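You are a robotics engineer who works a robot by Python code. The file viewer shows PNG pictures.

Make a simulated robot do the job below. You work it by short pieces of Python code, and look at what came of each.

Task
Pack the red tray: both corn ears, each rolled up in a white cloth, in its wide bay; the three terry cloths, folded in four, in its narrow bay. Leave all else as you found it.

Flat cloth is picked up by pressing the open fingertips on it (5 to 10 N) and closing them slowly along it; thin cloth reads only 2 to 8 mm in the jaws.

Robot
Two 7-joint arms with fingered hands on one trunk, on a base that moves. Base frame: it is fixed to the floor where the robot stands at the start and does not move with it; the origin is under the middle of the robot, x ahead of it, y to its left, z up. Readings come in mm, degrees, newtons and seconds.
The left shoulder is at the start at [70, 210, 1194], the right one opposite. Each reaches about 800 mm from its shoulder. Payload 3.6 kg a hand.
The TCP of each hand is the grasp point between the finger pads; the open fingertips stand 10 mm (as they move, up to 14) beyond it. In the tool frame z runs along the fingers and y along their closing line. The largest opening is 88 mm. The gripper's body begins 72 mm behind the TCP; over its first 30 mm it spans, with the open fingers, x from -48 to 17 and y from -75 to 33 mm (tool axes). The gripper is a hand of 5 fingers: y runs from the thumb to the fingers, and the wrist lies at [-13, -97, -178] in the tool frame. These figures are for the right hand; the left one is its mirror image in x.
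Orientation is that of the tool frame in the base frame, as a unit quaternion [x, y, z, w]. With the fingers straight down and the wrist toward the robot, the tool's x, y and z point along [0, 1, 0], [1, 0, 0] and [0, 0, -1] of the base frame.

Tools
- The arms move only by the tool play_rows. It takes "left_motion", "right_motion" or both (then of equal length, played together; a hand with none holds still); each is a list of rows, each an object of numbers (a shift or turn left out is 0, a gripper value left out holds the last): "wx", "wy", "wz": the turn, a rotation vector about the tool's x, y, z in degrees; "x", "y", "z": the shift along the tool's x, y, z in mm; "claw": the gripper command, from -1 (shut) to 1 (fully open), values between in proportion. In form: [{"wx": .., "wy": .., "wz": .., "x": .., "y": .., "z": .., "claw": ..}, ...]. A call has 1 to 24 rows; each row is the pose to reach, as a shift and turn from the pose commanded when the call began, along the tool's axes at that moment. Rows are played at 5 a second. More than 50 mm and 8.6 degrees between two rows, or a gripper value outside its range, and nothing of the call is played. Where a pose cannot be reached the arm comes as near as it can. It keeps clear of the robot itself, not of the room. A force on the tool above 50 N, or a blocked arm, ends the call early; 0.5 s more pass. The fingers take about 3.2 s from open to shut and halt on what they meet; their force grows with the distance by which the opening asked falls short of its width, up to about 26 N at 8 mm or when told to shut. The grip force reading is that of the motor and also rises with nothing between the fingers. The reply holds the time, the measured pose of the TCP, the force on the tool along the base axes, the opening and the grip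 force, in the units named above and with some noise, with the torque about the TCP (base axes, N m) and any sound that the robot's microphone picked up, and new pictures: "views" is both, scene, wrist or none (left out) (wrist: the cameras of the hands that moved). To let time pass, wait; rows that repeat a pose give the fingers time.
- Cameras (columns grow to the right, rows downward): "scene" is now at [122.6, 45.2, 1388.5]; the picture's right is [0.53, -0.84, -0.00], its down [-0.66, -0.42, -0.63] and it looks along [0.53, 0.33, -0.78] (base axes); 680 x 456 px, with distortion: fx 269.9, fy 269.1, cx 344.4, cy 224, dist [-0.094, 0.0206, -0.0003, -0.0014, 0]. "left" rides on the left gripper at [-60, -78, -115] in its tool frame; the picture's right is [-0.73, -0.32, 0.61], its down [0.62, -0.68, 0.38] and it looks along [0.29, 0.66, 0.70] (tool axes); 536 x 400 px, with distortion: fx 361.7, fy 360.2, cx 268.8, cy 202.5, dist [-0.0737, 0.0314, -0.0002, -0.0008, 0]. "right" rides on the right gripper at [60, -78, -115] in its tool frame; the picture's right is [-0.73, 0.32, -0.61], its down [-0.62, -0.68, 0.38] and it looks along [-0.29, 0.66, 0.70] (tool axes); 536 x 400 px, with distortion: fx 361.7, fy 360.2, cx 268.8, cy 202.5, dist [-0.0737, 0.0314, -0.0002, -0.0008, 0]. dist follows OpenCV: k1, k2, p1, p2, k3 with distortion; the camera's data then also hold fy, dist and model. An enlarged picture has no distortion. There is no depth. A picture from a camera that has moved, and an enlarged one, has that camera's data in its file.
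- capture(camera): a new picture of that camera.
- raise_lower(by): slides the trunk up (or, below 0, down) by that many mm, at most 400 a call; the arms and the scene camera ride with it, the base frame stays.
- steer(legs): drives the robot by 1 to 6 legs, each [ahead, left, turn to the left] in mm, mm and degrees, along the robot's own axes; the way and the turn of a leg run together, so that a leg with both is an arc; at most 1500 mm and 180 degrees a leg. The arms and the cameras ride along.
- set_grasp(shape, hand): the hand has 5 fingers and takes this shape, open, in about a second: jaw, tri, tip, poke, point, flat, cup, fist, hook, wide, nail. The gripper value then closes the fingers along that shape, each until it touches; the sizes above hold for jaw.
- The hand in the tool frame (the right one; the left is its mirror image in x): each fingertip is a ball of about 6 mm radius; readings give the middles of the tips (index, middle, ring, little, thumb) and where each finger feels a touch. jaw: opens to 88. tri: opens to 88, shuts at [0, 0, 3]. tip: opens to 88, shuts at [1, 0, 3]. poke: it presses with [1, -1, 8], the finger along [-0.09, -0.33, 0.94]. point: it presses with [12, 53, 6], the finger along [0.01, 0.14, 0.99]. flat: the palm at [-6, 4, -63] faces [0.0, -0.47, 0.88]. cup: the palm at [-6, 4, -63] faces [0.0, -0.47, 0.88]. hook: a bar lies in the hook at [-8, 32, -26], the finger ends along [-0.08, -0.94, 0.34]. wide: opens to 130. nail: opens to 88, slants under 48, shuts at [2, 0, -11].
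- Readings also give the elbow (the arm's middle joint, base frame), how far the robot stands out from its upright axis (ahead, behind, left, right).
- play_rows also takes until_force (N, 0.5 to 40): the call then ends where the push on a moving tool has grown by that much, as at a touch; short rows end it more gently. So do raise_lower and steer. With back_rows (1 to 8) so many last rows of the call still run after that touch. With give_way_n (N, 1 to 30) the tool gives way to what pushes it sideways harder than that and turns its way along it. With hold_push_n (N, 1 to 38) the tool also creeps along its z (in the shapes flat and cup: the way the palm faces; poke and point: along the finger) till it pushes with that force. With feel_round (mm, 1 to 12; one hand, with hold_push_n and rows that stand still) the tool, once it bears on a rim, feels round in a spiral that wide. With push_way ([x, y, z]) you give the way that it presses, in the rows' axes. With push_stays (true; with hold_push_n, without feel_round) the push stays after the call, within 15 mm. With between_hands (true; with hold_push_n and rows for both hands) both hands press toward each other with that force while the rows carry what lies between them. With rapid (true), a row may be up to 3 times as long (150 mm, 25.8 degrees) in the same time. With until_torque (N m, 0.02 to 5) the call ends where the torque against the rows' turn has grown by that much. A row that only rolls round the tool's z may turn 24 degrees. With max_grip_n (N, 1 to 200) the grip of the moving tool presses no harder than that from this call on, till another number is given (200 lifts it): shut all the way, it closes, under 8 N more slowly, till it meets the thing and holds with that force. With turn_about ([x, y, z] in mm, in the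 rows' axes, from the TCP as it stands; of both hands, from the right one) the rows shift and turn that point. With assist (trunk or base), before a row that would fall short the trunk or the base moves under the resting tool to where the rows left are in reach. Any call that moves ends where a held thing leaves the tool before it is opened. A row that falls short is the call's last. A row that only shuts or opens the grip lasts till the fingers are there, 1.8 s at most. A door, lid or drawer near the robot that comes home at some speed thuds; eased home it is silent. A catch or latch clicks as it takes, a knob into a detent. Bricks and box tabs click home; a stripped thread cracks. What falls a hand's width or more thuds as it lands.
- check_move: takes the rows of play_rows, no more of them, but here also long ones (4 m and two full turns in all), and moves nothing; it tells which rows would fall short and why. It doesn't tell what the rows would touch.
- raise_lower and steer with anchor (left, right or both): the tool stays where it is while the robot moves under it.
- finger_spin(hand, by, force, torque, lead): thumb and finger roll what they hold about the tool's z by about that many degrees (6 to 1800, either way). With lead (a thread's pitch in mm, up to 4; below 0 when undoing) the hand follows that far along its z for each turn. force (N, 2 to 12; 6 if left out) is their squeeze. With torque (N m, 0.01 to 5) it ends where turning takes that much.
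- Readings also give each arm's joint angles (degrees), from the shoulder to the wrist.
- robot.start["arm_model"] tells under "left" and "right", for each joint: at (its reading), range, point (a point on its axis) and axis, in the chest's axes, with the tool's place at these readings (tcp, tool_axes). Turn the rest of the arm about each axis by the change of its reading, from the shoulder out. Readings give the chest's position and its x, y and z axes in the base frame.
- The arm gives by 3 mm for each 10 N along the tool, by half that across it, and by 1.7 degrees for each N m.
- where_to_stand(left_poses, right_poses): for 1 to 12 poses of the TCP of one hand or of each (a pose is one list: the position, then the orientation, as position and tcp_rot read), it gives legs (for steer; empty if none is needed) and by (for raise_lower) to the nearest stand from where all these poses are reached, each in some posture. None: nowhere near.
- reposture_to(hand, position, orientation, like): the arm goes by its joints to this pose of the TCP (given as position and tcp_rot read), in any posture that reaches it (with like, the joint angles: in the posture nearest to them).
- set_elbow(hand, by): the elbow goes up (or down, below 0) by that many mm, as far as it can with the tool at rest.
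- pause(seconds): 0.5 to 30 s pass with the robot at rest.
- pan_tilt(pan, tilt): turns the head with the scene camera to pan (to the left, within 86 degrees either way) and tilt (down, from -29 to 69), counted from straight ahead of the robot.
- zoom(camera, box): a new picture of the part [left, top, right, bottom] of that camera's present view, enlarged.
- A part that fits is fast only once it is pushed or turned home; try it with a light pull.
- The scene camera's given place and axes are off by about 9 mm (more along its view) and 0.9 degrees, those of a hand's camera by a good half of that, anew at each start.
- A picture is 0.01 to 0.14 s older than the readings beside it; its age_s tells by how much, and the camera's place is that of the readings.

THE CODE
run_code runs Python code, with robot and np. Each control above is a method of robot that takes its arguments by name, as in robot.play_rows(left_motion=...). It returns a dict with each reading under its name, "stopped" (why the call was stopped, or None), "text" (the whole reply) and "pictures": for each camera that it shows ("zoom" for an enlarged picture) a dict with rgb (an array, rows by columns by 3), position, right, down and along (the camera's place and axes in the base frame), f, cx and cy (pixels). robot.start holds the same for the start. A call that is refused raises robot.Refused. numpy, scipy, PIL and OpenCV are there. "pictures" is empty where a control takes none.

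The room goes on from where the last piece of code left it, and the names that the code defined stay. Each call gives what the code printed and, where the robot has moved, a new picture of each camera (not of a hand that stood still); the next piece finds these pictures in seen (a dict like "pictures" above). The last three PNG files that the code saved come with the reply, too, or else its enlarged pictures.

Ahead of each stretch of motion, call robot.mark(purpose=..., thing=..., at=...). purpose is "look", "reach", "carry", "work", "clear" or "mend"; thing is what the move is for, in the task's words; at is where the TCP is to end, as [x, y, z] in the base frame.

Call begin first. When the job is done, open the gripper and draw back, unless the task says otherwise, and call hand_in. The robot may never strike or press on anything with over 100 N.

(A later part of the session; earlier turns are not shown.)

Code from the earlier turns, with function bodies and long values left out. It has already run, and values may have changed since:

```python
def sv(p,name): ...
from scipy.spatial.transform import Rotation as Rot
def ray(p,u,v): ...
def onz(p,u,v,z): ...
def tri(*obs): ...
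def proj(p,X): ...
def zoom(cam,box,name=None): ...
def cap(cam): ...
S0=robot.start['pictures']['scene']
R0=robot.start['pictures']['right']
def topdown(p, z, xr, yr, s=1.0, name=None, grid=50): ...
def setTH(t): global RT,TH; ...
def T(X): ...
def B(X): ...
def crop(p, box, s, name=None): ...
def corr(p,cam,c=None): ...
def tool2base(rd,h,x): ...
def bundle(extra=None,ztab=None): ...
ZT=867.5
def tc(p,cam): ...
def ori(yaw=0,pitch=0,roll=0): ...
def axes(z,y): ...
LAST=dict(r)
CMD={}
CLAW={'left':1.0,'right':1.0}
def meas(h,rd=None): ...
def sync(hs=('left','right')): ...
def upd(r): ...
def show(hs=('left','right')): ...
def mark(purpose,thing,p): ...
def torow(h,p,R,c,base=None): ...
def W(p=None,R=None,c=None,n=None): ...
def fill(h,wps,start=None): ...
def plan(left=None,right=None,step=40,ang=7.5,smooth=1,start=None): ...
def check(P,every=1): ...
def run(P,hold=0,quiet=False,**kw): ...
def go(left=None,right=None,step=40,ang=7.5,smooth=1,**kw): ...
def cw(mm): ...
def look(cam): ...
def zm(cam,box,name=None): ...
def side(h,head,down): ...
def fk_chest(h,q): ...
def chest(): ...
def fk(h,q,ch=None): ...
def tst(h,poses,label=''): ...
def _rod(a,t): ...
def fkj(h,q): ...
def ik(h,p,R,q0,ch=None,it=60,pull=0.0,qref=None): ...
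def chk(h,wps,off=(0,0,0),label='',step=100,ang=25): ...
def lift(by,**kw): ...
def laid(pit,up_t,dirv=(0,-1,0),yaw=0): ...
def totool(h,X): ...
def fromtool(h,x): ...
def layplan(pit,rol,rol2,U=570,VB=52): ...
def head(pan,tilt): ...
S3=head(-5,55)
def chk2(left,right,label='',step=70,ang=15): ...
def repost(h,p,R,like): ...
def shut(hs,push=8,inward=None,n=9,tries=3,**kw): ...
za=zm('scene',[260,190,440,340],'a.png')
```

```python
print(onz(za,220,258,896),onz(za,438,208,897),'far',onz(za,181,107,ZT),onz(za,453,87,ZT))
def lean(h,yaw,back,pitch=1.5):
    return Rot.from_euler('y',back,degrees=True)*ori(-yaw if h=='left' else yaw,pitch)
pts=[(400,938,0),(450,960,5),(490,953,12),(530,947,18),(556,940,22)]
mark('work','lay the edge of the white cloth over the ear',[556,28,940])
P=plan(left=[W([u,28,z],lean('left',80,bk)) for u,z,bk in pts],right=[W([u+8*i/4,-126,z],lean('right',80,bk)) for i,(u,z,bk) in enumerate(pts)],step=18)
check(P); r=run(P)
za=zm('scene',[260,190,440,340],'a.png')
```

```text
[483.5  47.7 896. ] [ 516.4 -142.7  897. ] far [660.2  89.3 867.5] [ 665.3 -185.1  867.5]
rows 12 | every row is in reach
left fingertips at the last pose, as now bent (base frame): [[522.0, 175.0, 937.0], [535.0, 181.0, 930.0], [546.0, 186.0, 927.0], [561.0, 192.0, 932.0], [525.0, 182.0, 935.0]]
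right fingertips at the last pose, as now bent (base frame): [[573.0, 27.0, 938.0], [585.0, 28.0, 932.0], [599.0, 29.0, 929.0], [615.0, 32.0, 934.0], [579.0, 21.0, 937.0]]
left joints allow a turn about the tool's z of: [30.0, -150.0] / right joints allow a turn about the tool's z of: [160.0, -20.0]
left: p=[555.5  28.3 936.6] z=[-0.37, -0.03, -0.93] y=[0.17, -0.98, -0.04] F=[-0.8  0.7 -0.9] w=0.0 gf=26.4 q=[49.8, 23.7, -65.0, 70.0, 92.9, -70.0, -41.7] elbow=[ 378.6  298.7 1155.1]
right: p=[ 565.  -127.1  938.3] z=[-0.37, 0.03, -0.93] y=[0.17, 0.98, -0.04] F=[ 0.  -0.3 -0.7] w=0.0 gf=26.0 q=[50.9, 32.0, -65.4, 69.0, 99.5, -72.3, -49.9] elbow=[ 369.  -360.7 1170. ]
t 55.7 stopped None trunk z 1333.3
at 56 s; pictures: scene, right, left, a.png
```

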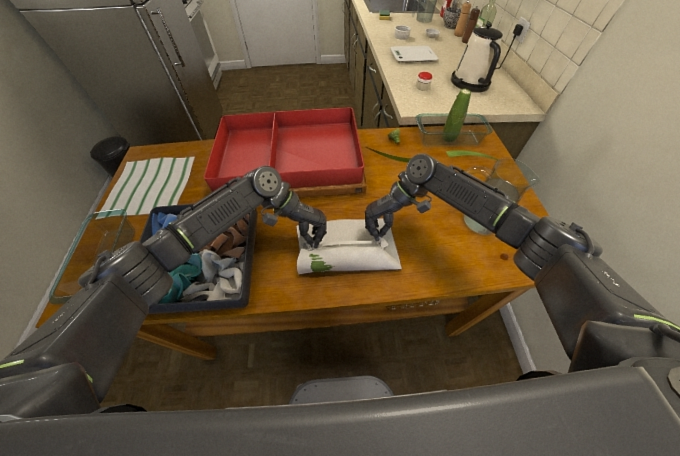

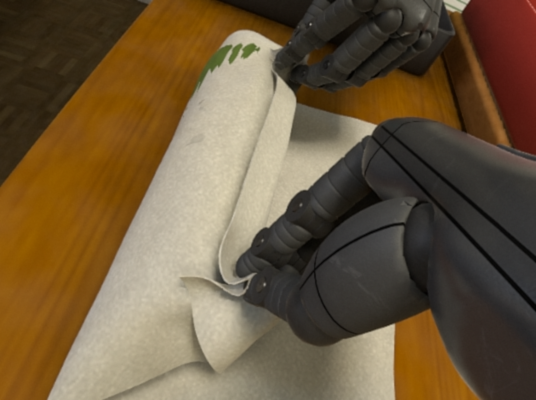

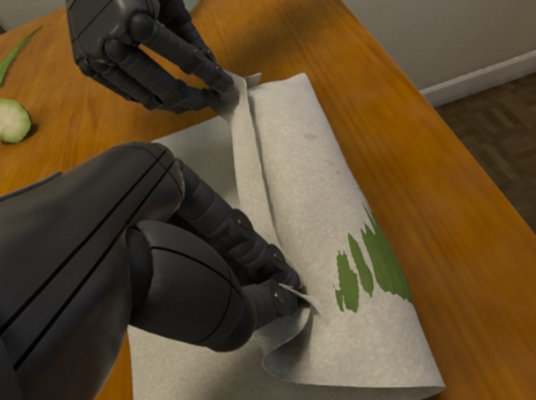

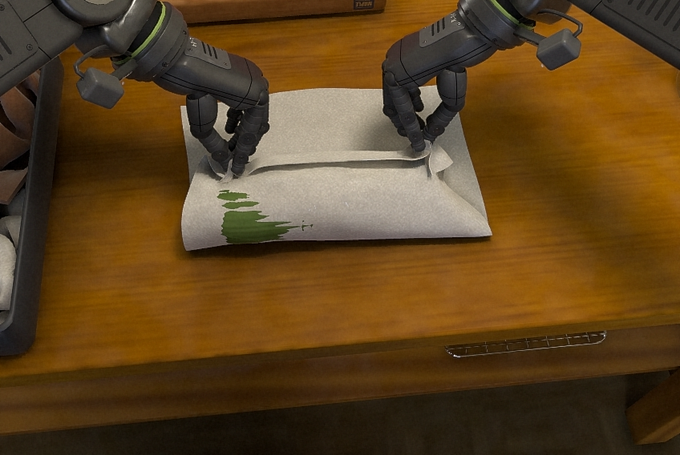

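```python
print('back of roll',onz(za,188,250,ZT+3),onz(za,491,236,ZT+3),onz(za,340,240,885))
pts=[(578,928,22),(596,906,20),(603,889,15)]
mark('work','lay the edge of the white cloth down before the ear',[603,28,889])
P=plan(left=[W([u,28,z],lean('left',80,bk)) for u,z,bk in pts],right=[W([u+3,-126,z],lean('right',80,bk)) for i,(u,z,bk) in enumerate(pts)],step=14)
check(P); r=run(P)
za=zm('scene',[260,190,440,310],'a.png')
```

```text
back of roll [505.7  78.3 870.5] [ 499.9 -190.8  870.5] [499.1 -55.3 885. ]
rows 6 | every row is in reach
left fingertips at the last pose, as now bent (base frame): [[567.0, 188.0, 885.0], [580.0, 193.0, 879.0], [592.0, 199.0, 878.0], [607.0, 204.0, 886.0], [571.0, 195.0, 883.0]]
right fingertips at the last pose, as now bent (base frame): [[613.0, 38.0, 887.0], [627.0, 41.0, 881.0], [641.0, 41.0, 880.0], [656.0, 44.0, 888.0], [621.0, 33.0, 886.0]]
left joints allow a turn about the tool's z of: [10.0, -150.0] / right joints allow a turn about the tool's z of: [160.0, -10.0]
left: p=[602.6  28.1 887.8] z=[-0.26, -0.03, -0.97] y=[0.17, -0.98, -0.02] F=[-1.9  1.5  5.9] w=0.0 gf=26.3 q=[50.6, 14.2, -63.6, 48.3, 91.9, -65.5, -58.8] elbow=[ 390.9  249.6 1151. ]
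right: p=[ 606.  -126.3  888.2] z=[-0.25, 0.02, -0.97] y=[0.17, 0.98, -0.02] F=[0.  0.9 2.6] w=0.0 gf=25.7 q=[52.2, 23.5, -68.1, 50.0, 100.7, -66.4, -65.5] elbow=[ 385.9 -318.7 1164. ]
t 57.7 stopped None trunk z 1333.8
at 58 s; pictures: scene, right, left, a.png
```

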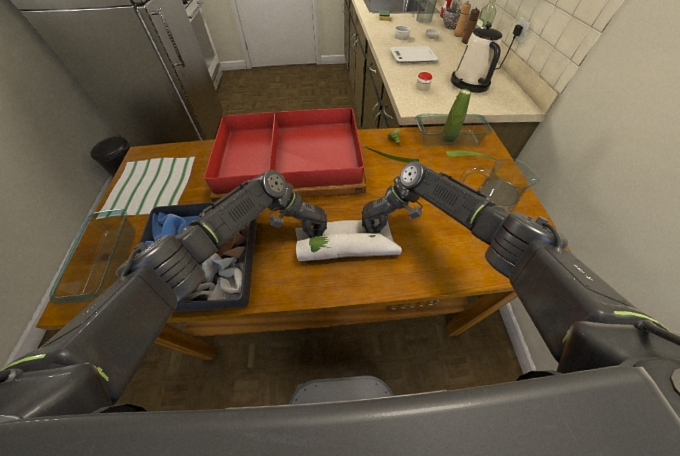

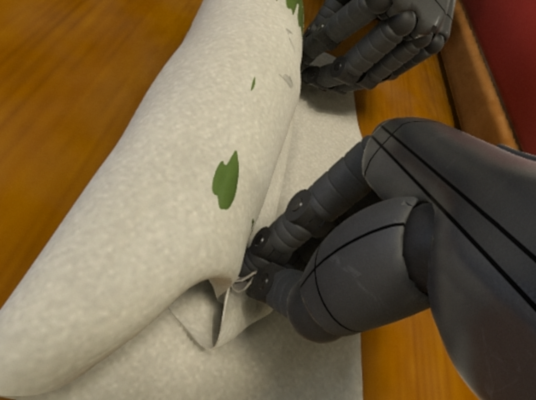

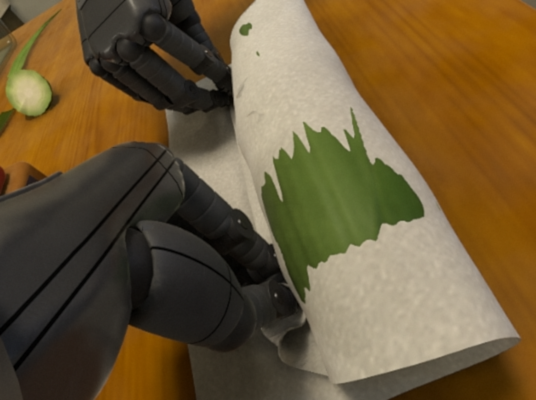

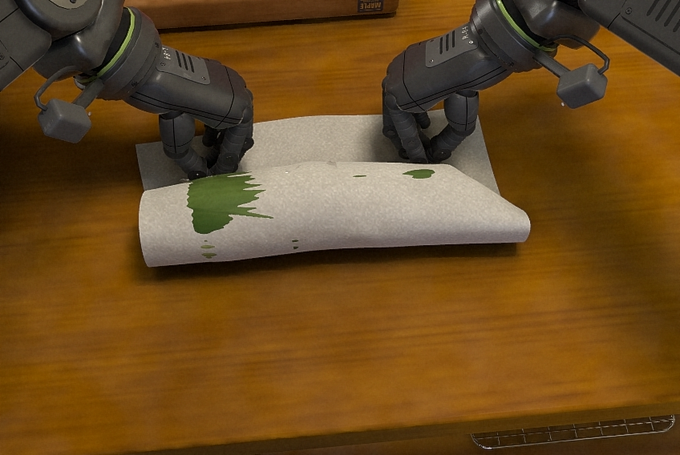

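```python
mark('clear','edge of the white cloth',[520,0,990])
r=go(left=[W(CMD['left'][0]+[1,0,1],c=cw(24),n=1)],right=[W(CMD['right'][0]+[1,0,1],c=cw(24),n=1)],hold=3,quiet=True)
P=plan(left=[W([616,30,915],n=2),W([610,35,965],lean('left',70,5),cw(40)),W([520,10,1000],ori(-15,25),1)],right=[W([619,-128,915],n=2),W([613,-135,965],lean('right',70,5),cw(40)),W([540,-260,1010],ori(35,10),1)],step=35)
check(P); r=run(P)
za=zm('scene',[260,170,440,300],'a.png')
```

```text
left_mean force: [-0.67, 0.33, 0.09] / right_mean force: [-0.05, 0.14, -0.75] / left joints allow a turn about the tool's z of: [10.0, -150.0] / right joints allow a turn about the tool's z of: [160.0, -10.0]
rows 13 | every row is in reach
left fingertips at the last pose, as now bent (base frame): [[516.0, 144.0, 1001.0], [516.0, 158.0, 1001.0], [514.0, 172.0, 1004.0], [511.0, 185.0, 1015.0], [483.0, 149.0, 986.0]]
right fingertips at the last pose, as now bent (base frame): [[598.0, -90.0, 1008.0], [609.0, -99.0, 1008.0], [620.0, -108.0, 1011.0], [630.0, -116.0, 1022.0], [579.0, -121.0, 1002.0]]
left joints allow a turn about the tool's z of: [300.0, -50.0] / right joints allow a turn about the tool's z of: [60.0, 0.0]
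left: p=[519.3   9.9 997. ] z=[0.4, -0.11, -0.91] y=[0.88, -0.23, 0.42] F=[ 0.  -2.1  1.1] w=85.7 gf=0.0 q=[11.7, 26.3, -54.3, 124.0, -20.5, -64.8, 52.1] elbow=[ 223.2  314.8 1057. ]
right: p=[ 540.2 -261.6 1007.6] z=[0.14, 0.1, -0.99] y=[0.81, 0.56, 0.17] F=[-0.1  0.  -0.6] w=82.9 gf=0.1 q=[35.7, 75.1, -61.7, 117.7, 55.5, -28.1, 15.2] elbow=[ 219.6 -510.3 1257. ]
t 63.6 stopped None trunk z 1332.9
at 64 s; pictures: scene, right, left, a.png
```

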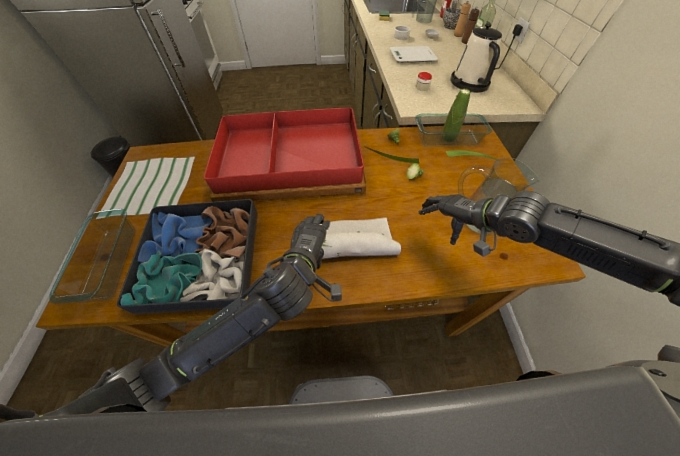

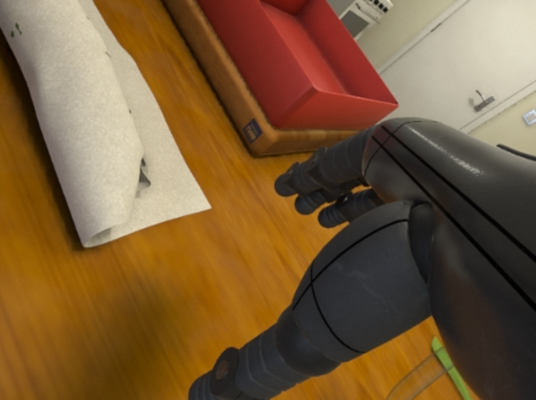

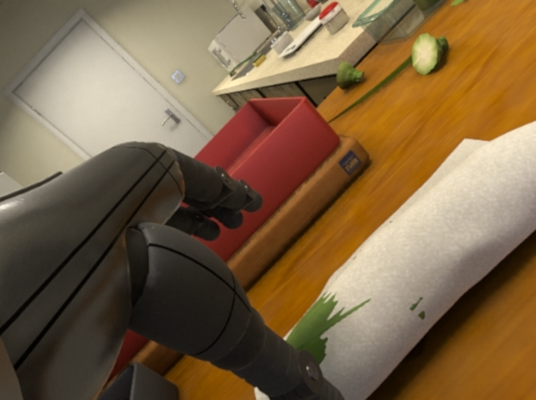

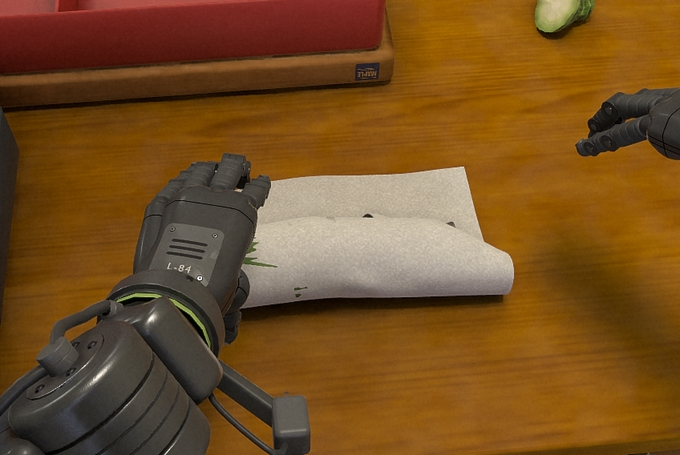

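```python
def shape(h,s):
    r=robot.set_grasp(shape=s,hand=h); upd(r); CLAW[h]=1.0; print(h,s,LAST[h+'_fingertips'],LAST[h+'_grip_width']); return r
mark('reach','rolled ear, to roll it on',[500,-20,900])
shape('left','flat'); sync()
print('back',onz(za,330,300,885),onz(za,510,294,872),'front/top',onz(za,330,217,920),'far edge',onz(za,330,176,ZT+2),onz(za,464,167,ZT+2))
za=zm('scene',[260,170,440,300],'a.png')
print('base front',[onz(S3,342,377,z) for z in (150,250,350)], [onz(S3,292,400,z) for z in (150,250,350)],[onz(S3,392,398,z) for z in (150,250,350)])
```

```text
left flat [[-9.9, 78.6, -18.4], [9.1, 86.9, -14.0], [27.2, 78.3, -15.1], [44.7, 61.0, -27.2], [-39.5, 43.3, -37.1]] 0.0
back [539.4 -51.5 885. ] [ 541.3 -194.7  872. ] front/top [593.  -55.3 920. ] far edge [667.4 -61.8 869.5] [ 668.7 -179.   869.5]
base front [array([307.2, -17.2, 150. ]), array([299.8, -17.3, 250. ]), array([292.5, -17.4, 350. ])] [array([228.5, 207.7, 150. ]), array([226.9, 191.2, 250. ]), array([225.3, 174.7, 350. ])] [array([ 204.1, -230.9,  150. ]), array([ 204.3, -215.4,  250. ]), array([ 204.5, -200. ,  350. ])]
at 64 s; pictures: scene, left, a.png
```

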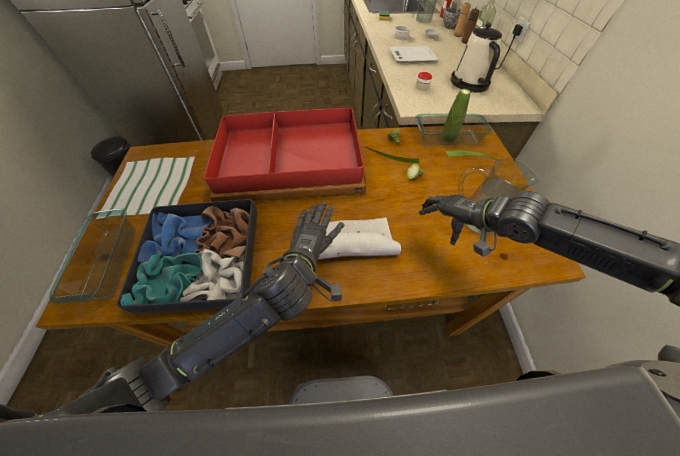

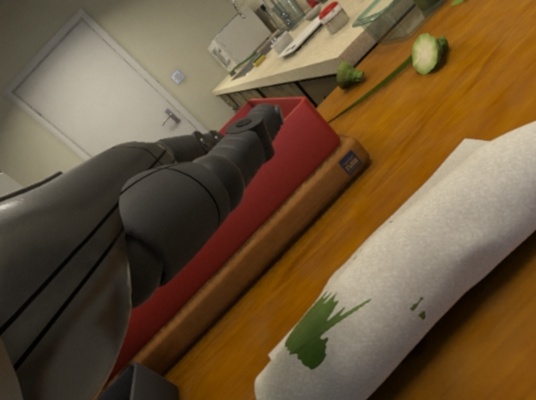

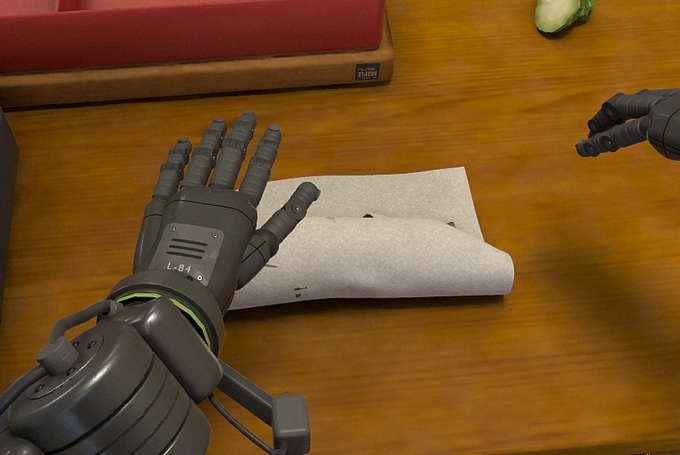

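```python
Rf=ori(-4,31)
P=plan(left=[W([516,-36,920],Rf),W([516,-38,889],n=2)],step=30)
check(plan(left=[W([516,-36,920],Rf),W([516,-38,882]),W([692,-38,880])],step=30))
r=run(P,quiet=True)
r=go(left=[W(n=6)],hold_push_n=5); print(r.get('left_touch'))
za=zm('scene',[260,170,440,300],'a.png')
```

```text
rows 11 | every row is in reach
left fingertips at the last pose, as now bent (base frame): [[737.0, 151.0, 936.0], [742.0, 171.0, 937.0], [730.0, 187.0, 936.0], [706.0, 201.0, 935.0], [703.0, 114.0, 934.0]]
left joints allow a turn about the tool's z of: [120.0, -40.0]
left resync 3.8 0.4
left_mean force: [1.23, -2.16, 1.05] / right_mean force: [1.04, -0.66, -0.69] / left joints allow a turn about the tool's z of: [120.0, -40.0]
left: p=[517.3 -37.5 885.5] z=[0.52, -0.04, -0.86] y=[0.85, -0.07, 0.52] F=[ 0.7 -2.3  1. ] w=0.0 gf=0.1 q=[4.3, 10.9, -58.6, 94.7, -55.8, -56.1, 77.4] elbow=[ 186.2  233.7 1029. ]
t 68.1 stopped None trunk z 1333.1
None
at 68 s; pictures: scene, left, a.png
```

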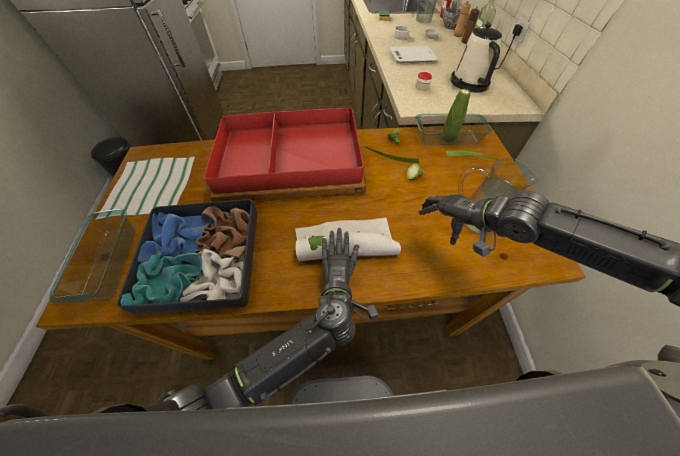

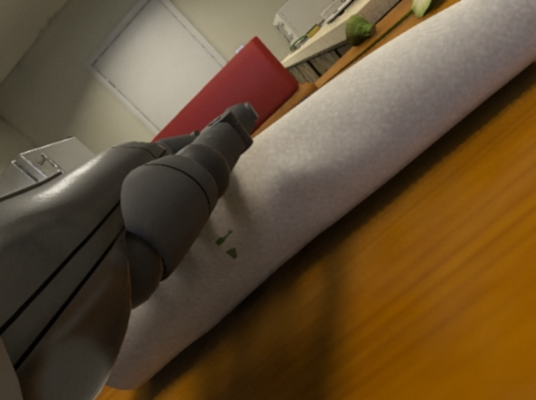

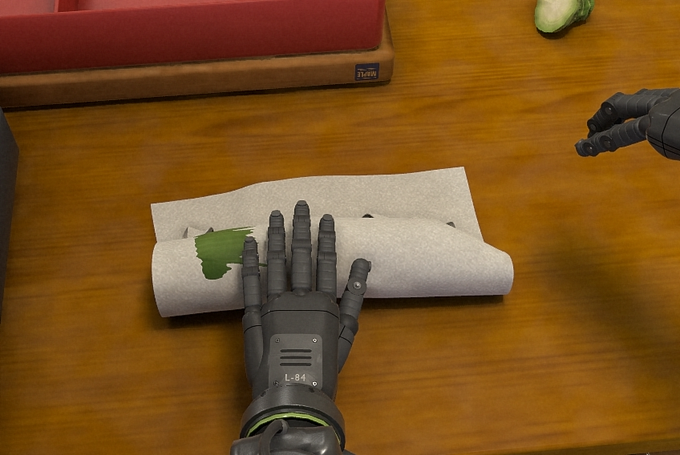

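```python
p=CMD['left'][0]
mark('work','roll the ear up in the white cloth',[692,-38,880])
r=go(left=[W(n=5),W(p+[95,0,0])],step=11,hold_push_n=6,smooth=0); print(r.get('left_touch'))
za=zm('scene',[260,160,440,290],'a.png')
```

```text
left resync 5.1 0.3
left_touch: [-, -, -, -, [-14.9, 4.2, -54.7]] / left joints allow a turn about the tool's z of: [110.0, -30.0]
left: p=[611.4 -37.  880.5] z=[0.51, -0.04, -0.86] y=[0.85, -0.07, 0.51] F=[-0.3 -3.1  8.7] w=0.0 gf=0.1 q=[15.7, 5.4, -53.4, 78.5, -49.6, -47.0, 77.3] elbow=[ 248.1  206.2 1042. ]
t 71.6 stopped None trunk z 1333.2
[None, None, None, None, [-14.9, 4.2, -54.7]]
at 72 s; pictures: scene, left, a.png
```

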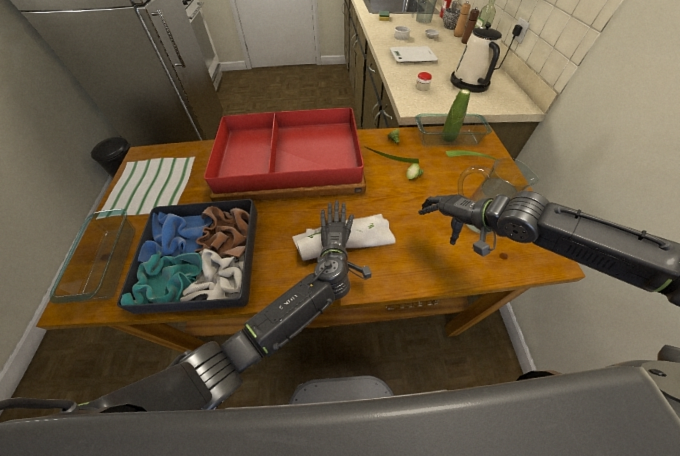

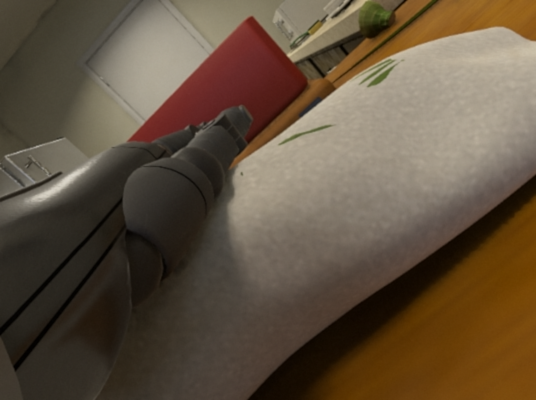

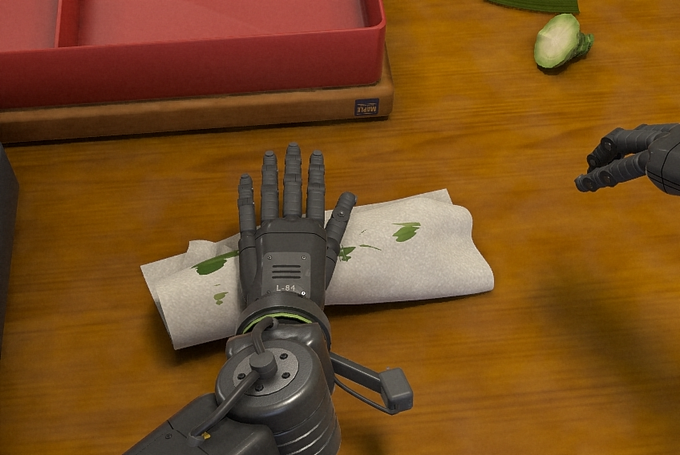

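```python
print('far corners',onz(za,141,266,ZT+2),onz(za,446,189,ZT+2),'back',onz(za,176,350,ZT+4),onz(za,492,291,ZT+4))
zb=zm('right',[0,0,320,280],'b.png')
topdown(za,900,(480,760),(-240,140),2.5,'a.png');
```

```text
far corners [622.9  98.9 869.5] [ 683.9 -166.1  869.5] back [541.9  68.4 871.5] [ 576.9 -187.5  871.5]
at 72 s; pictures: b.png, a.png
```

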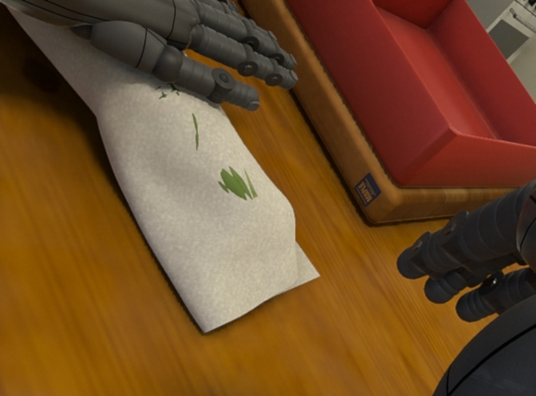

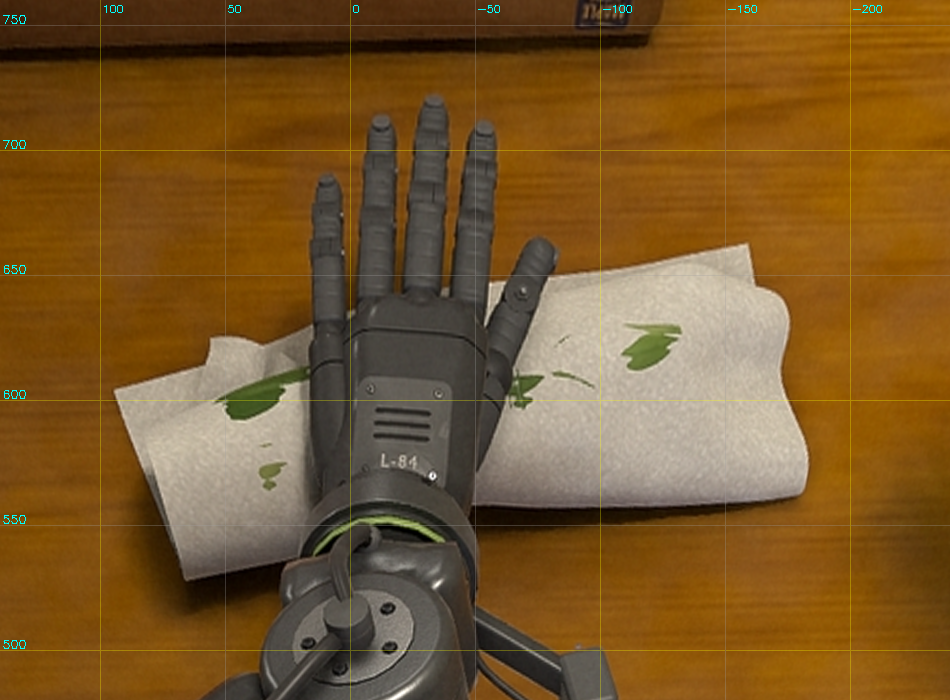

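```python
p=CMD['left'][0]
r=go(left=[W(n=1),W(p+[80,8,-1])],step=10,hold_push_n=6,smooth=0); print(r.get('left_touch'))
za=zm('scene',[260,160,440,290])
zb=zm('right',[0,0,320,280],'b.png')
topdown(za,900,(480,760),(-240,140),2.5,'a.png');
```

```text
left resync 3.9 0.3
left joints allow a turn about the tool's z of: [130.0, -20.0]
left: p=[692.4 -28.1 883.1] z=[0.51, -0.04, -0.86] y=[0.86, -0.07, 0.51] F=[ 0.9 -1.8  3.3] w=0.0 gf=0.1 q=[26.6, 0.6, -49.6, 61.3, -46.7, -38.3, 78.4] elbow=[ 302.5  181.8 1067. ]
t 75.1 stopped None trunk z 1333.0
None
at 75 s; pictures: scene, left, b.png, a.png
```

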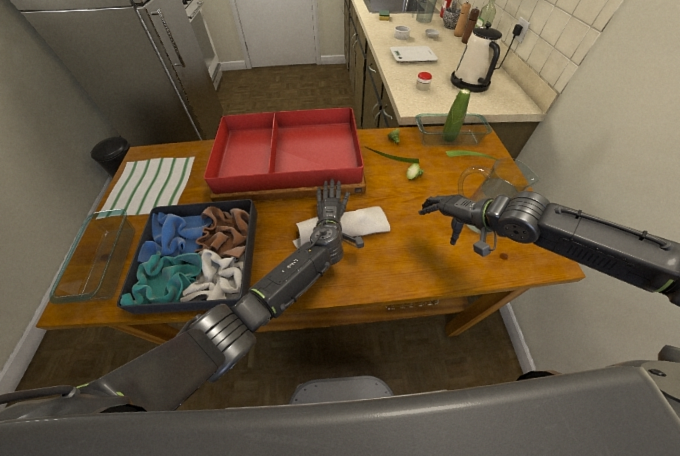

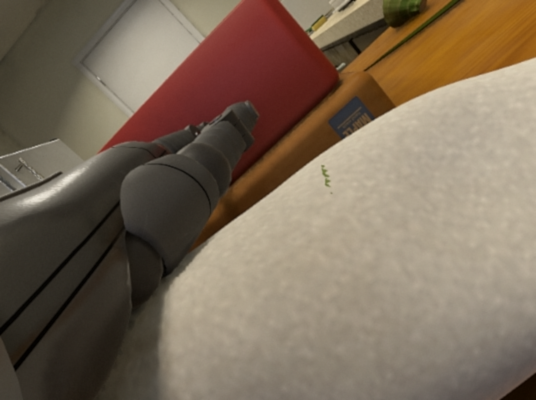

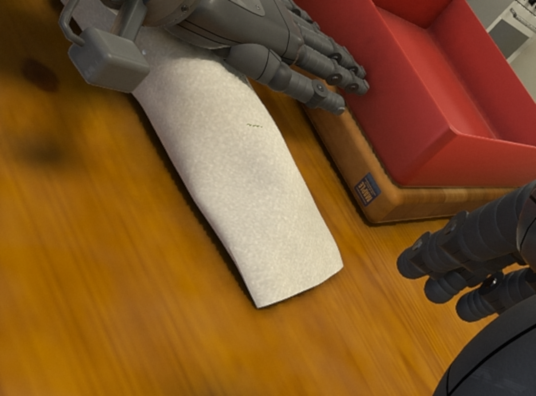

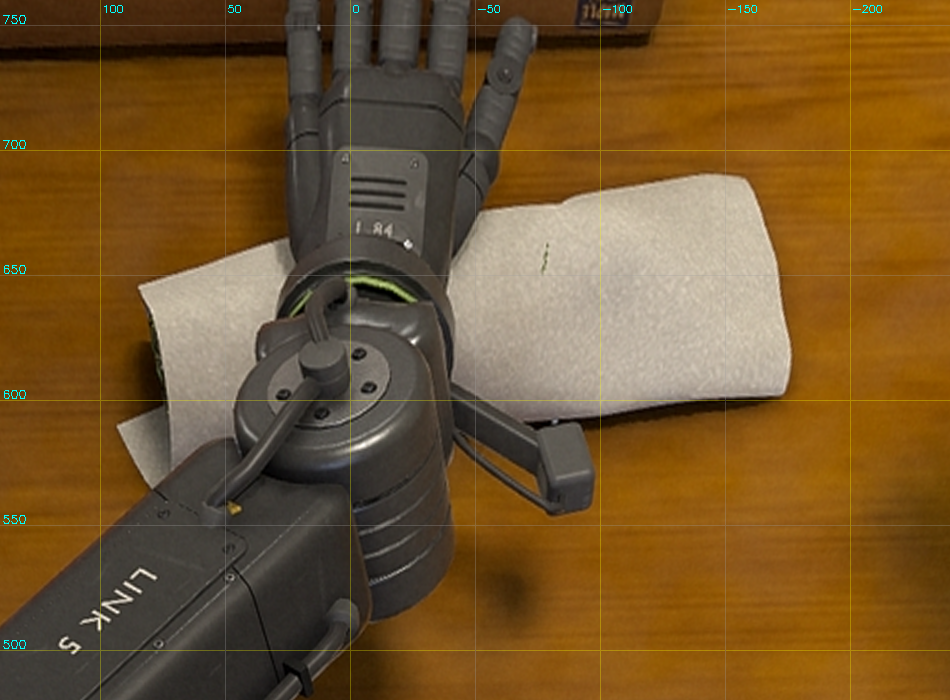

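```python
p=CMD['left'][0]
mark('clear','rolled ear',[560,150,1000])
r=go(left=[W(p+[-3,0,30],n=2),W([560,150,1000],ori(-25,25))],step=40)
za=zm('scene',[270,180,410,280],'a.png')
zb=look('left')
topdown(za,898,(500,740),(-220,140),2.5,'b.png');
```

```text
left joints allow a turn about the tool's z of: [30.0, -80.0]
left: p=[557.7 148.9 998.6] z=[0.39, -0.18, -0.9] y=[0.82, -0.38, 0.43] F=[ 0.2 -2.1  0.8] w=0.0 gf=0.0 q=[16.0, 56.8, -48.3, 121.9, 2.1, -35.0, 53.8] elbow=[ 218.8  444.7 1160. ]
t 77.7 stopped None trunk z 1333.4
at 78 s; pictures: scene, left, a.png, b.png
```

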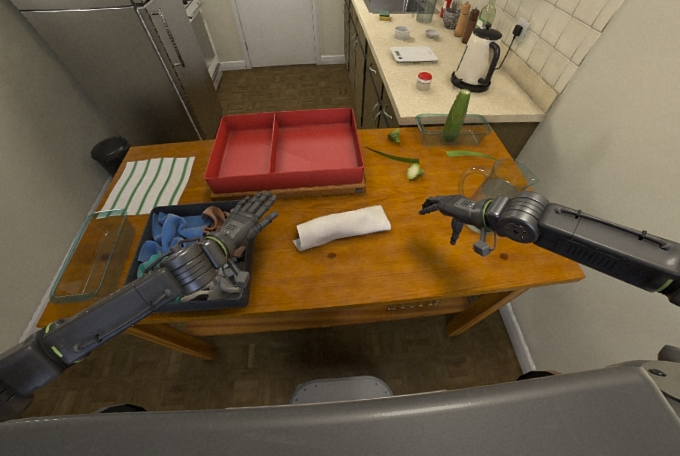

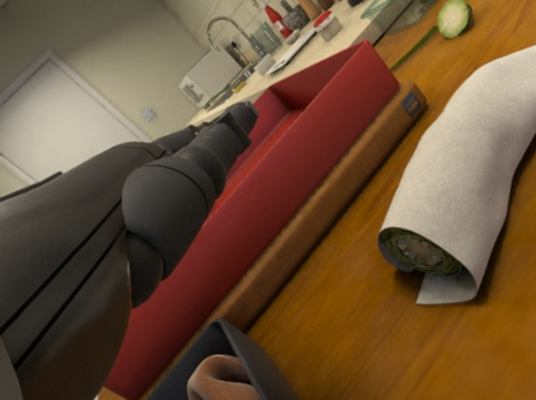

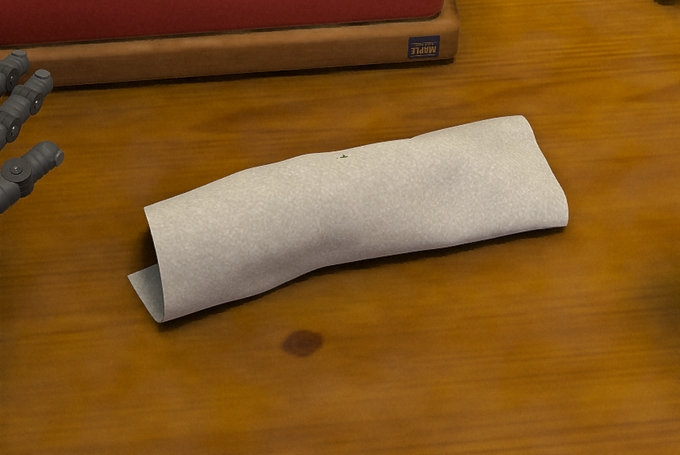

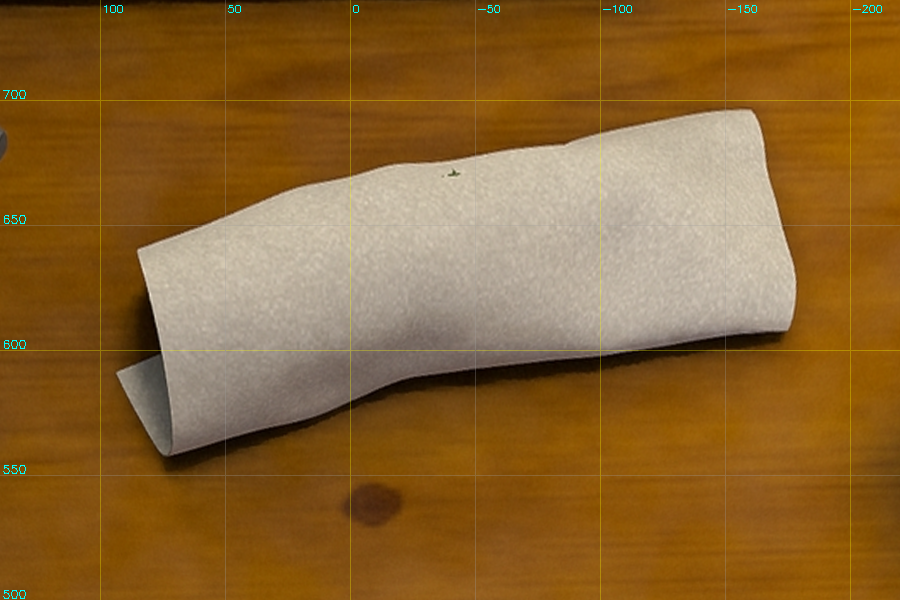

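```python
zb=zm('left',[360,195,510,320],'b.png'); zc=zm('right',[40,40,280,260],'c.png')
```

```text
at 78 s; pictures: b.png, c.png
```

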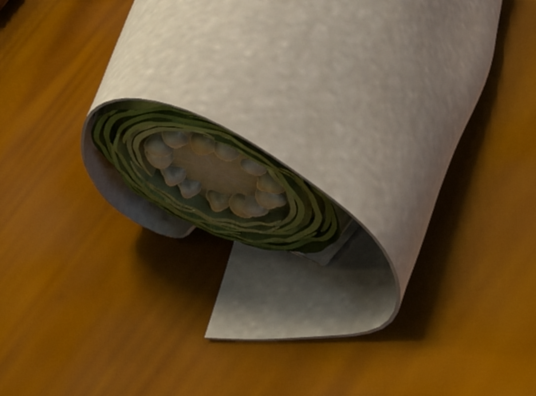

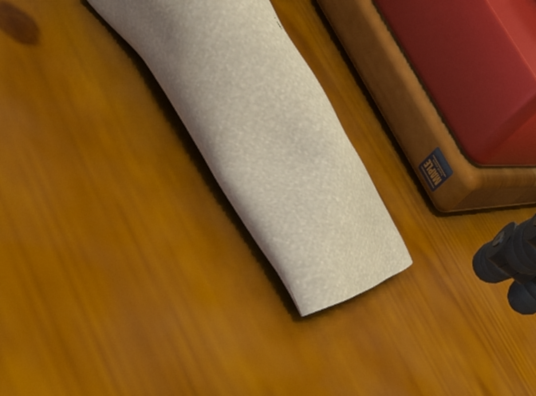

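```python
print('butt',onz(zb,215,178,897),onz(zb,215,178,900))
for z in (850,900,960,1020,1100):
    L=[(np.array([400,100,z+30.]),ori(-60)),(np.array([330,0,z]),ori(-90))]+[(np.array([u,-10,z]),ori(-90)) for u in range(300,60,-20)]
    t=robot.check_move(left_motion=[torow('left',p,R,None) for p,R in L])['text'].split('\n')[0]
    print(z,t[:200])
zt=zm('scene',[195,95,385,205],'a.png')
```

```text
butt [608.3  72.1 897. ] [605.1  73.2 900. ]
850 left hand would fall short: row 14 (row 14: the arm would meet the robot's body; short by 18.0 mm and 0.0 degrees; no clear posture reaches the last pose from here; it does with the base -71.0 mm ahea
900 left hand would fall short: row 14 (row 14: the arm would meet the robot's body; short by 17.0 mm and 0.0 degrees; no clear posture reaches the last pose from here; it does with the base -71.0 mm ahea
960 left hand would fall short: row 8, 9, 10, 11, 12, 13, 14 (row 8: joint 4 at its end (1 is at the shoulder); short by 11.0 mm and 0.0 degrees; no clear posture reaches the last pose from here; it does 
1020 left hand would fall short: row 1, 2, 4, 5, 6, 7, 8, 9, 10, 11, 12, 13, 14 (row 1: joint 4 at its end (1 is at the shoulder); short by 11.0 mm and 2.0 degrees; no clear posture reaches the last pose f
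1100 left hand would fall short: row 1, 2, 3, 4, 5, 6, 7, 8, 9, 10, 11, 12, 13, 14 (row 1: joint 4 at its end (1 is at the shoulder); short by 70.0 mm and 14.0 degrees; no clear posture reaches the last po
at 78 s; pictures: scene, a.png
```

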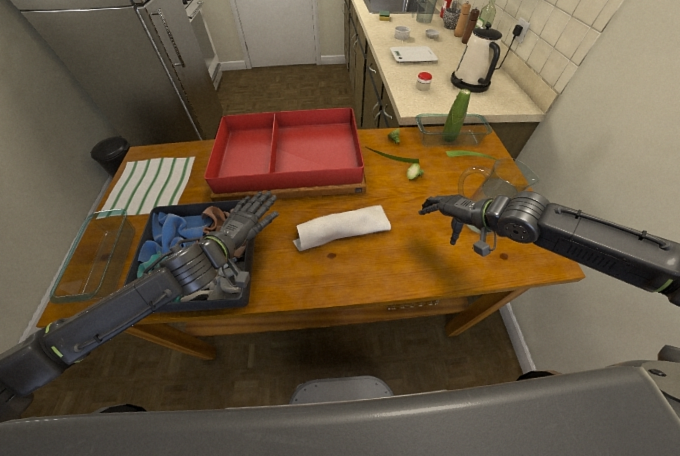

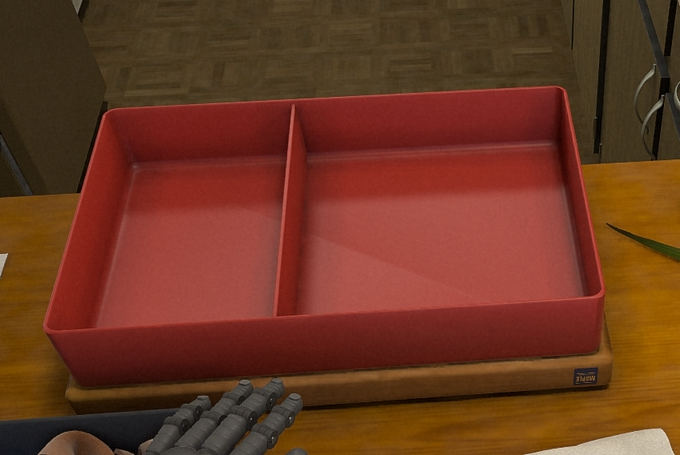

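```python
print('top',[onz(zt,u,v,977) for u,v in ((45,330),(106,109),(294,103),(565,87),(603,295),(274,316))])
for zf in (900,908):
    print('floor',zf,[onz(zt,u,v,zf) for u,v in ((134,166),(283,158),(305,157),(556,142))],'front foot',onz(zt,330,374,zf))
Sa=crop(tc(S0,'scene'),[220,250,560,400],3,'a.png'); Sb=crop(tc(R0,'right'),[0,190,300,350],3.4,'b.png')
```

```text
top [array([770.5, 341.6, 977. ]), array([1077.4,  350.4,  977. ]), array([1074.8,  163.8,  977. ]), array([1083.9, -111.1,  977. ]), array([ 779. , -115.6,  977. ]), array([773.5, 157.5, 977. ])]
floor 900 [array([1092.2,  352.3,  900. ]), array([1095.1,  193.4,  900. ]), array([1095.2,  169.7,  900. ]), array([1103.1, -104.9,  900. ])] front foot [776.8 125.8 900. ]
floor 908 [array([1080.8,  347.5,  908. ]), array([1083.7,  190.7,  908. ]), array([1083.8,  167.3,  908. ]), array([1091.5, -103.8,  908. ])] front foot [769.4 123.9 908. ]
at 78 s; pictures: a.png, b.png
```

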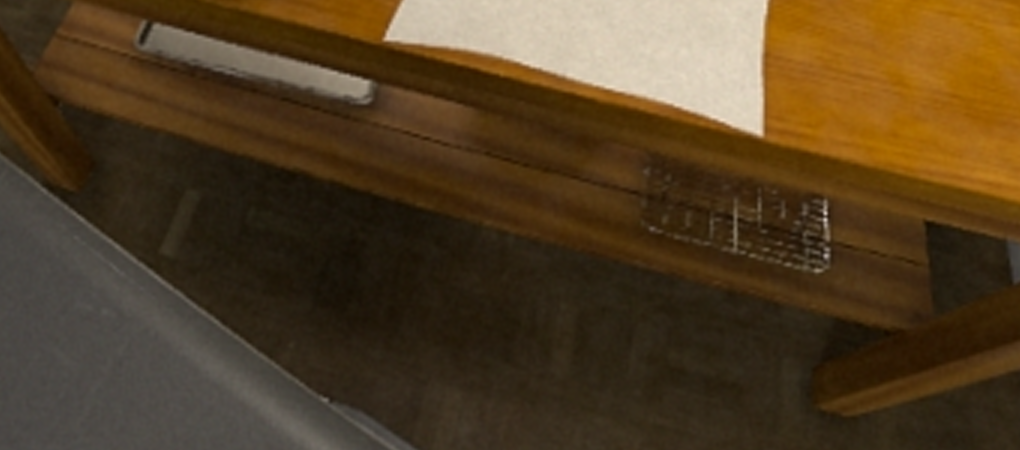

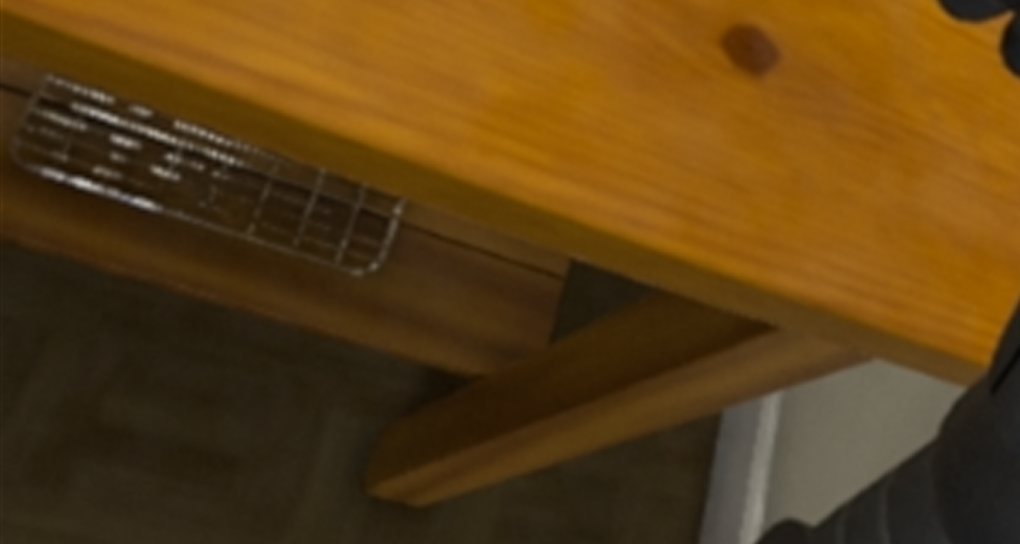

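```python
X,e=tri((Sa,929,265),(Sb,565,277)); print('shelf joint',X,e)
print('rack',tri((Sa,827,270),(Sb,368,272)))
for z in (X[2],200,300): print(z,onz(Sa,500,232,z),onz(Sb,200,292,z))
print('foot',onz(Sa,818,408,0),onz(Sa,845,415,0),onz(Sb,368,495,0),onz(Sb,415,506,0),onz(Sa,815,370,0))
print('wall',onz(Sb,700,540,0),onz(Sb,722,412,0), onz(S3,535,372,0))
```

```text
shelf joint [ 631.3 -645.   265.6] [1.6, 1.6]
rack (array([ 571.3, -487.2,  296.5]), [0.2, 0.2])
265.5895697124681 [509.4 -55.4 265.6] [ 527.6 -388.7  265.6]
200 [531.7 -59.2 200. ] [ 545.4 -393.2  200. ]
300 [497.6 -53.4 300. ] [ 518.3 -386.4  300. ]
foot [ 469. -609.    0.] [ 469.9 -651.1    0. ] [ 470.1 -609.7    0. ] [ 471.4 -654.4    0. ] [ 524.3 -603.5    0. ]
wall [ 509.9 -955.1    0. ] [ 648.2 -950.2    0. ] [  237.2 -1027.      0. ]
at 78 s; pictures: none, as the robot has not moved
```

```python
def rollgrip(yaw,pitch,lean):
    "ear axis along local v; pitch about it; lean>0: fingers lean to local right"
    return ori(yaw,pitch,-lean)
GR=np.array([625,-9,899.]); Rr=rollgrip(13,20,15); zr=Rr.as_matrix()[:,2]
P=plan(right=[W(GR-zr*75+[0,-30,20],Rr),W(GR-zr*45),W(GR)],step=35); check(P)
def chkbase(h,p,R,base,tz,q0,label=''):
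    hd=np.radians(base[2]); A=Rot.from_euler('z',hd).as_matrix()
    q,e,pts=ik(h,p,R,q0,ch=(np.array([base[0],base[1],tz]),A),pull=0.3); print(label,base,tz,q,round(e,1),'elbow',pts[3])
for base in ((245,60,0),(245,120,0),(220,80,20)):
  for tz in (1334,1250):
    for yw in (80,90):
        chkbase('right',[910,85,945],rollgrip(yw,-10,15),base,tz,[60,30,-70,40,90,-60,-50],yw)
```

```text
rows 10 | every row is in reach
right fingertips at the last pose, as now bent (base frame): [[645.0, 186.0, 914.0], [651.0, 173.0, 917.0], [656.0, 161.0, 922.0], [652.0, 150.0, 940.0], [564.0, 138.0, 881.0]]
80 (245, 60, 0) 1334 [ 64.4 -10.4 -57.6  17.   66.3 -51.7 -69.7] 20.4 elbow [ 588.5  -71.2 1220.4]
90 (245, 60, 0) 1334 [ 67.2 -13.8 -55.4   7.   73.4 -54.1 -88. ] 27.9 elbow [ 589.3  -54.3 1236.5]
80 (245, 60, 0) 1250 [ 71.4  -3.6 -65.2  31.6  72.2 -59.6 -58.4] 0.0 elbow [ 606.  -105.2 1164.8]
90 (245, 60, 0) 1250 [ 72.9  -8.8 -56.4  19.1  72.5 -63.1 -77.8] 0.0 elbow [ 604.4  -79.6 1178. ]
80 (245, 120, 0) 1334 [ 63.9  -3.3 -53.2  20.7  67.3 -54.3 -74.9] 0.0 elbow [ 595.   -49.9 1215.9]
90 (245, 120, 0) 1334 [ 67.1  -6.7 -54.8  10.   76.6 -56.9 -92.6] 9.1 elbow [ 598.2  -31.1 1232.8]
80 (245, 120, 0) 1250 [ 70.4   8.3 -69.   44.1  76.9 -60.5 -57.2] 0.0 elbow [ 606.6 -108.  1157. ]
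90 (245, 120, 0) 1250 [ 70.9   5.8 -66.1  37.4  81.3 -64.1 -73. ] 0.0 elbow [ 608.3  -94.9 1160.8]
80 (220, 80, 20) 1334 [ 56.4  29.4 -60.6  53.5  70.9 -52.9 -51.6] 0.0 elbow [ 626.7 -132.6 1191.4]
90 (220, 80, 20) 1334 [ 57.   27.9 -58.7  48.8  77.1 -55.9 -67.6] 0.0 elbow [ 628.6 -124.7 1193.1]
80 (220, 80, 20) 1250 [ 66.6  36.4 -69.2  64.9  76.5 -58.1 -42.6] 0.0 elbow [ 641.9 -161.  1155.3]
90 (220, 80, 20) 1250 [ 66.6  35.4 -67.7  61.   82.8 -60.4 -57.6] 0.0 elbow [ 643.  -155.7 1155. ]
at 78 s; pictures: scene
```

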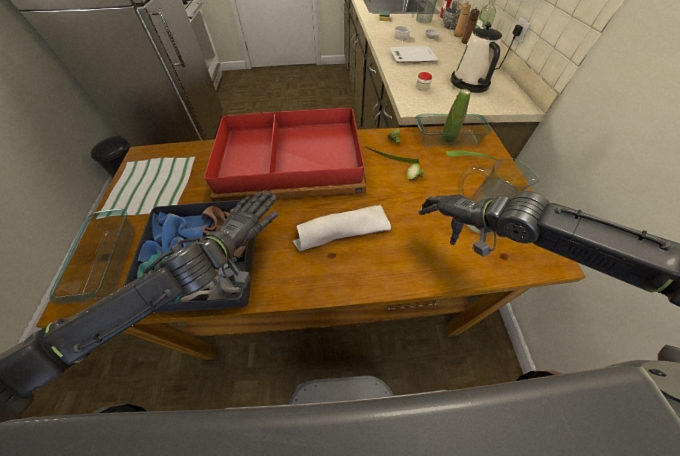

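```python
mark('reach','rolled ear',GR)
r=run(P,until_force=8) if False else run(plan(right=[W(GR-zr*75+[0,-30,20],Rr),W(GR-zr*45),W(GR-zr*15),W(GR,n=2)],step=35))
za=zm('scene',[270,180,410,280],'a.png')
```

```text
right joints allow a turn about the tool's z of: [40.0, -160.0]
right: p=[626.1  -8.3 899.9] z=[0.38, -0.18, -0.91] y=[0.91, 0.21, 0.35] F=[-0.1 -1.2 -0.4] w=82.9 gf=0.1 q=[31.1, 11.6, -67.9, 82.6, -24.5, -63.9, 62.3] elbow=[ 316.1 -255.8 1077. ]
t 81.5 stopped None trunk z 1333.4
at 82 s; pictures: scene, right, a.png
```

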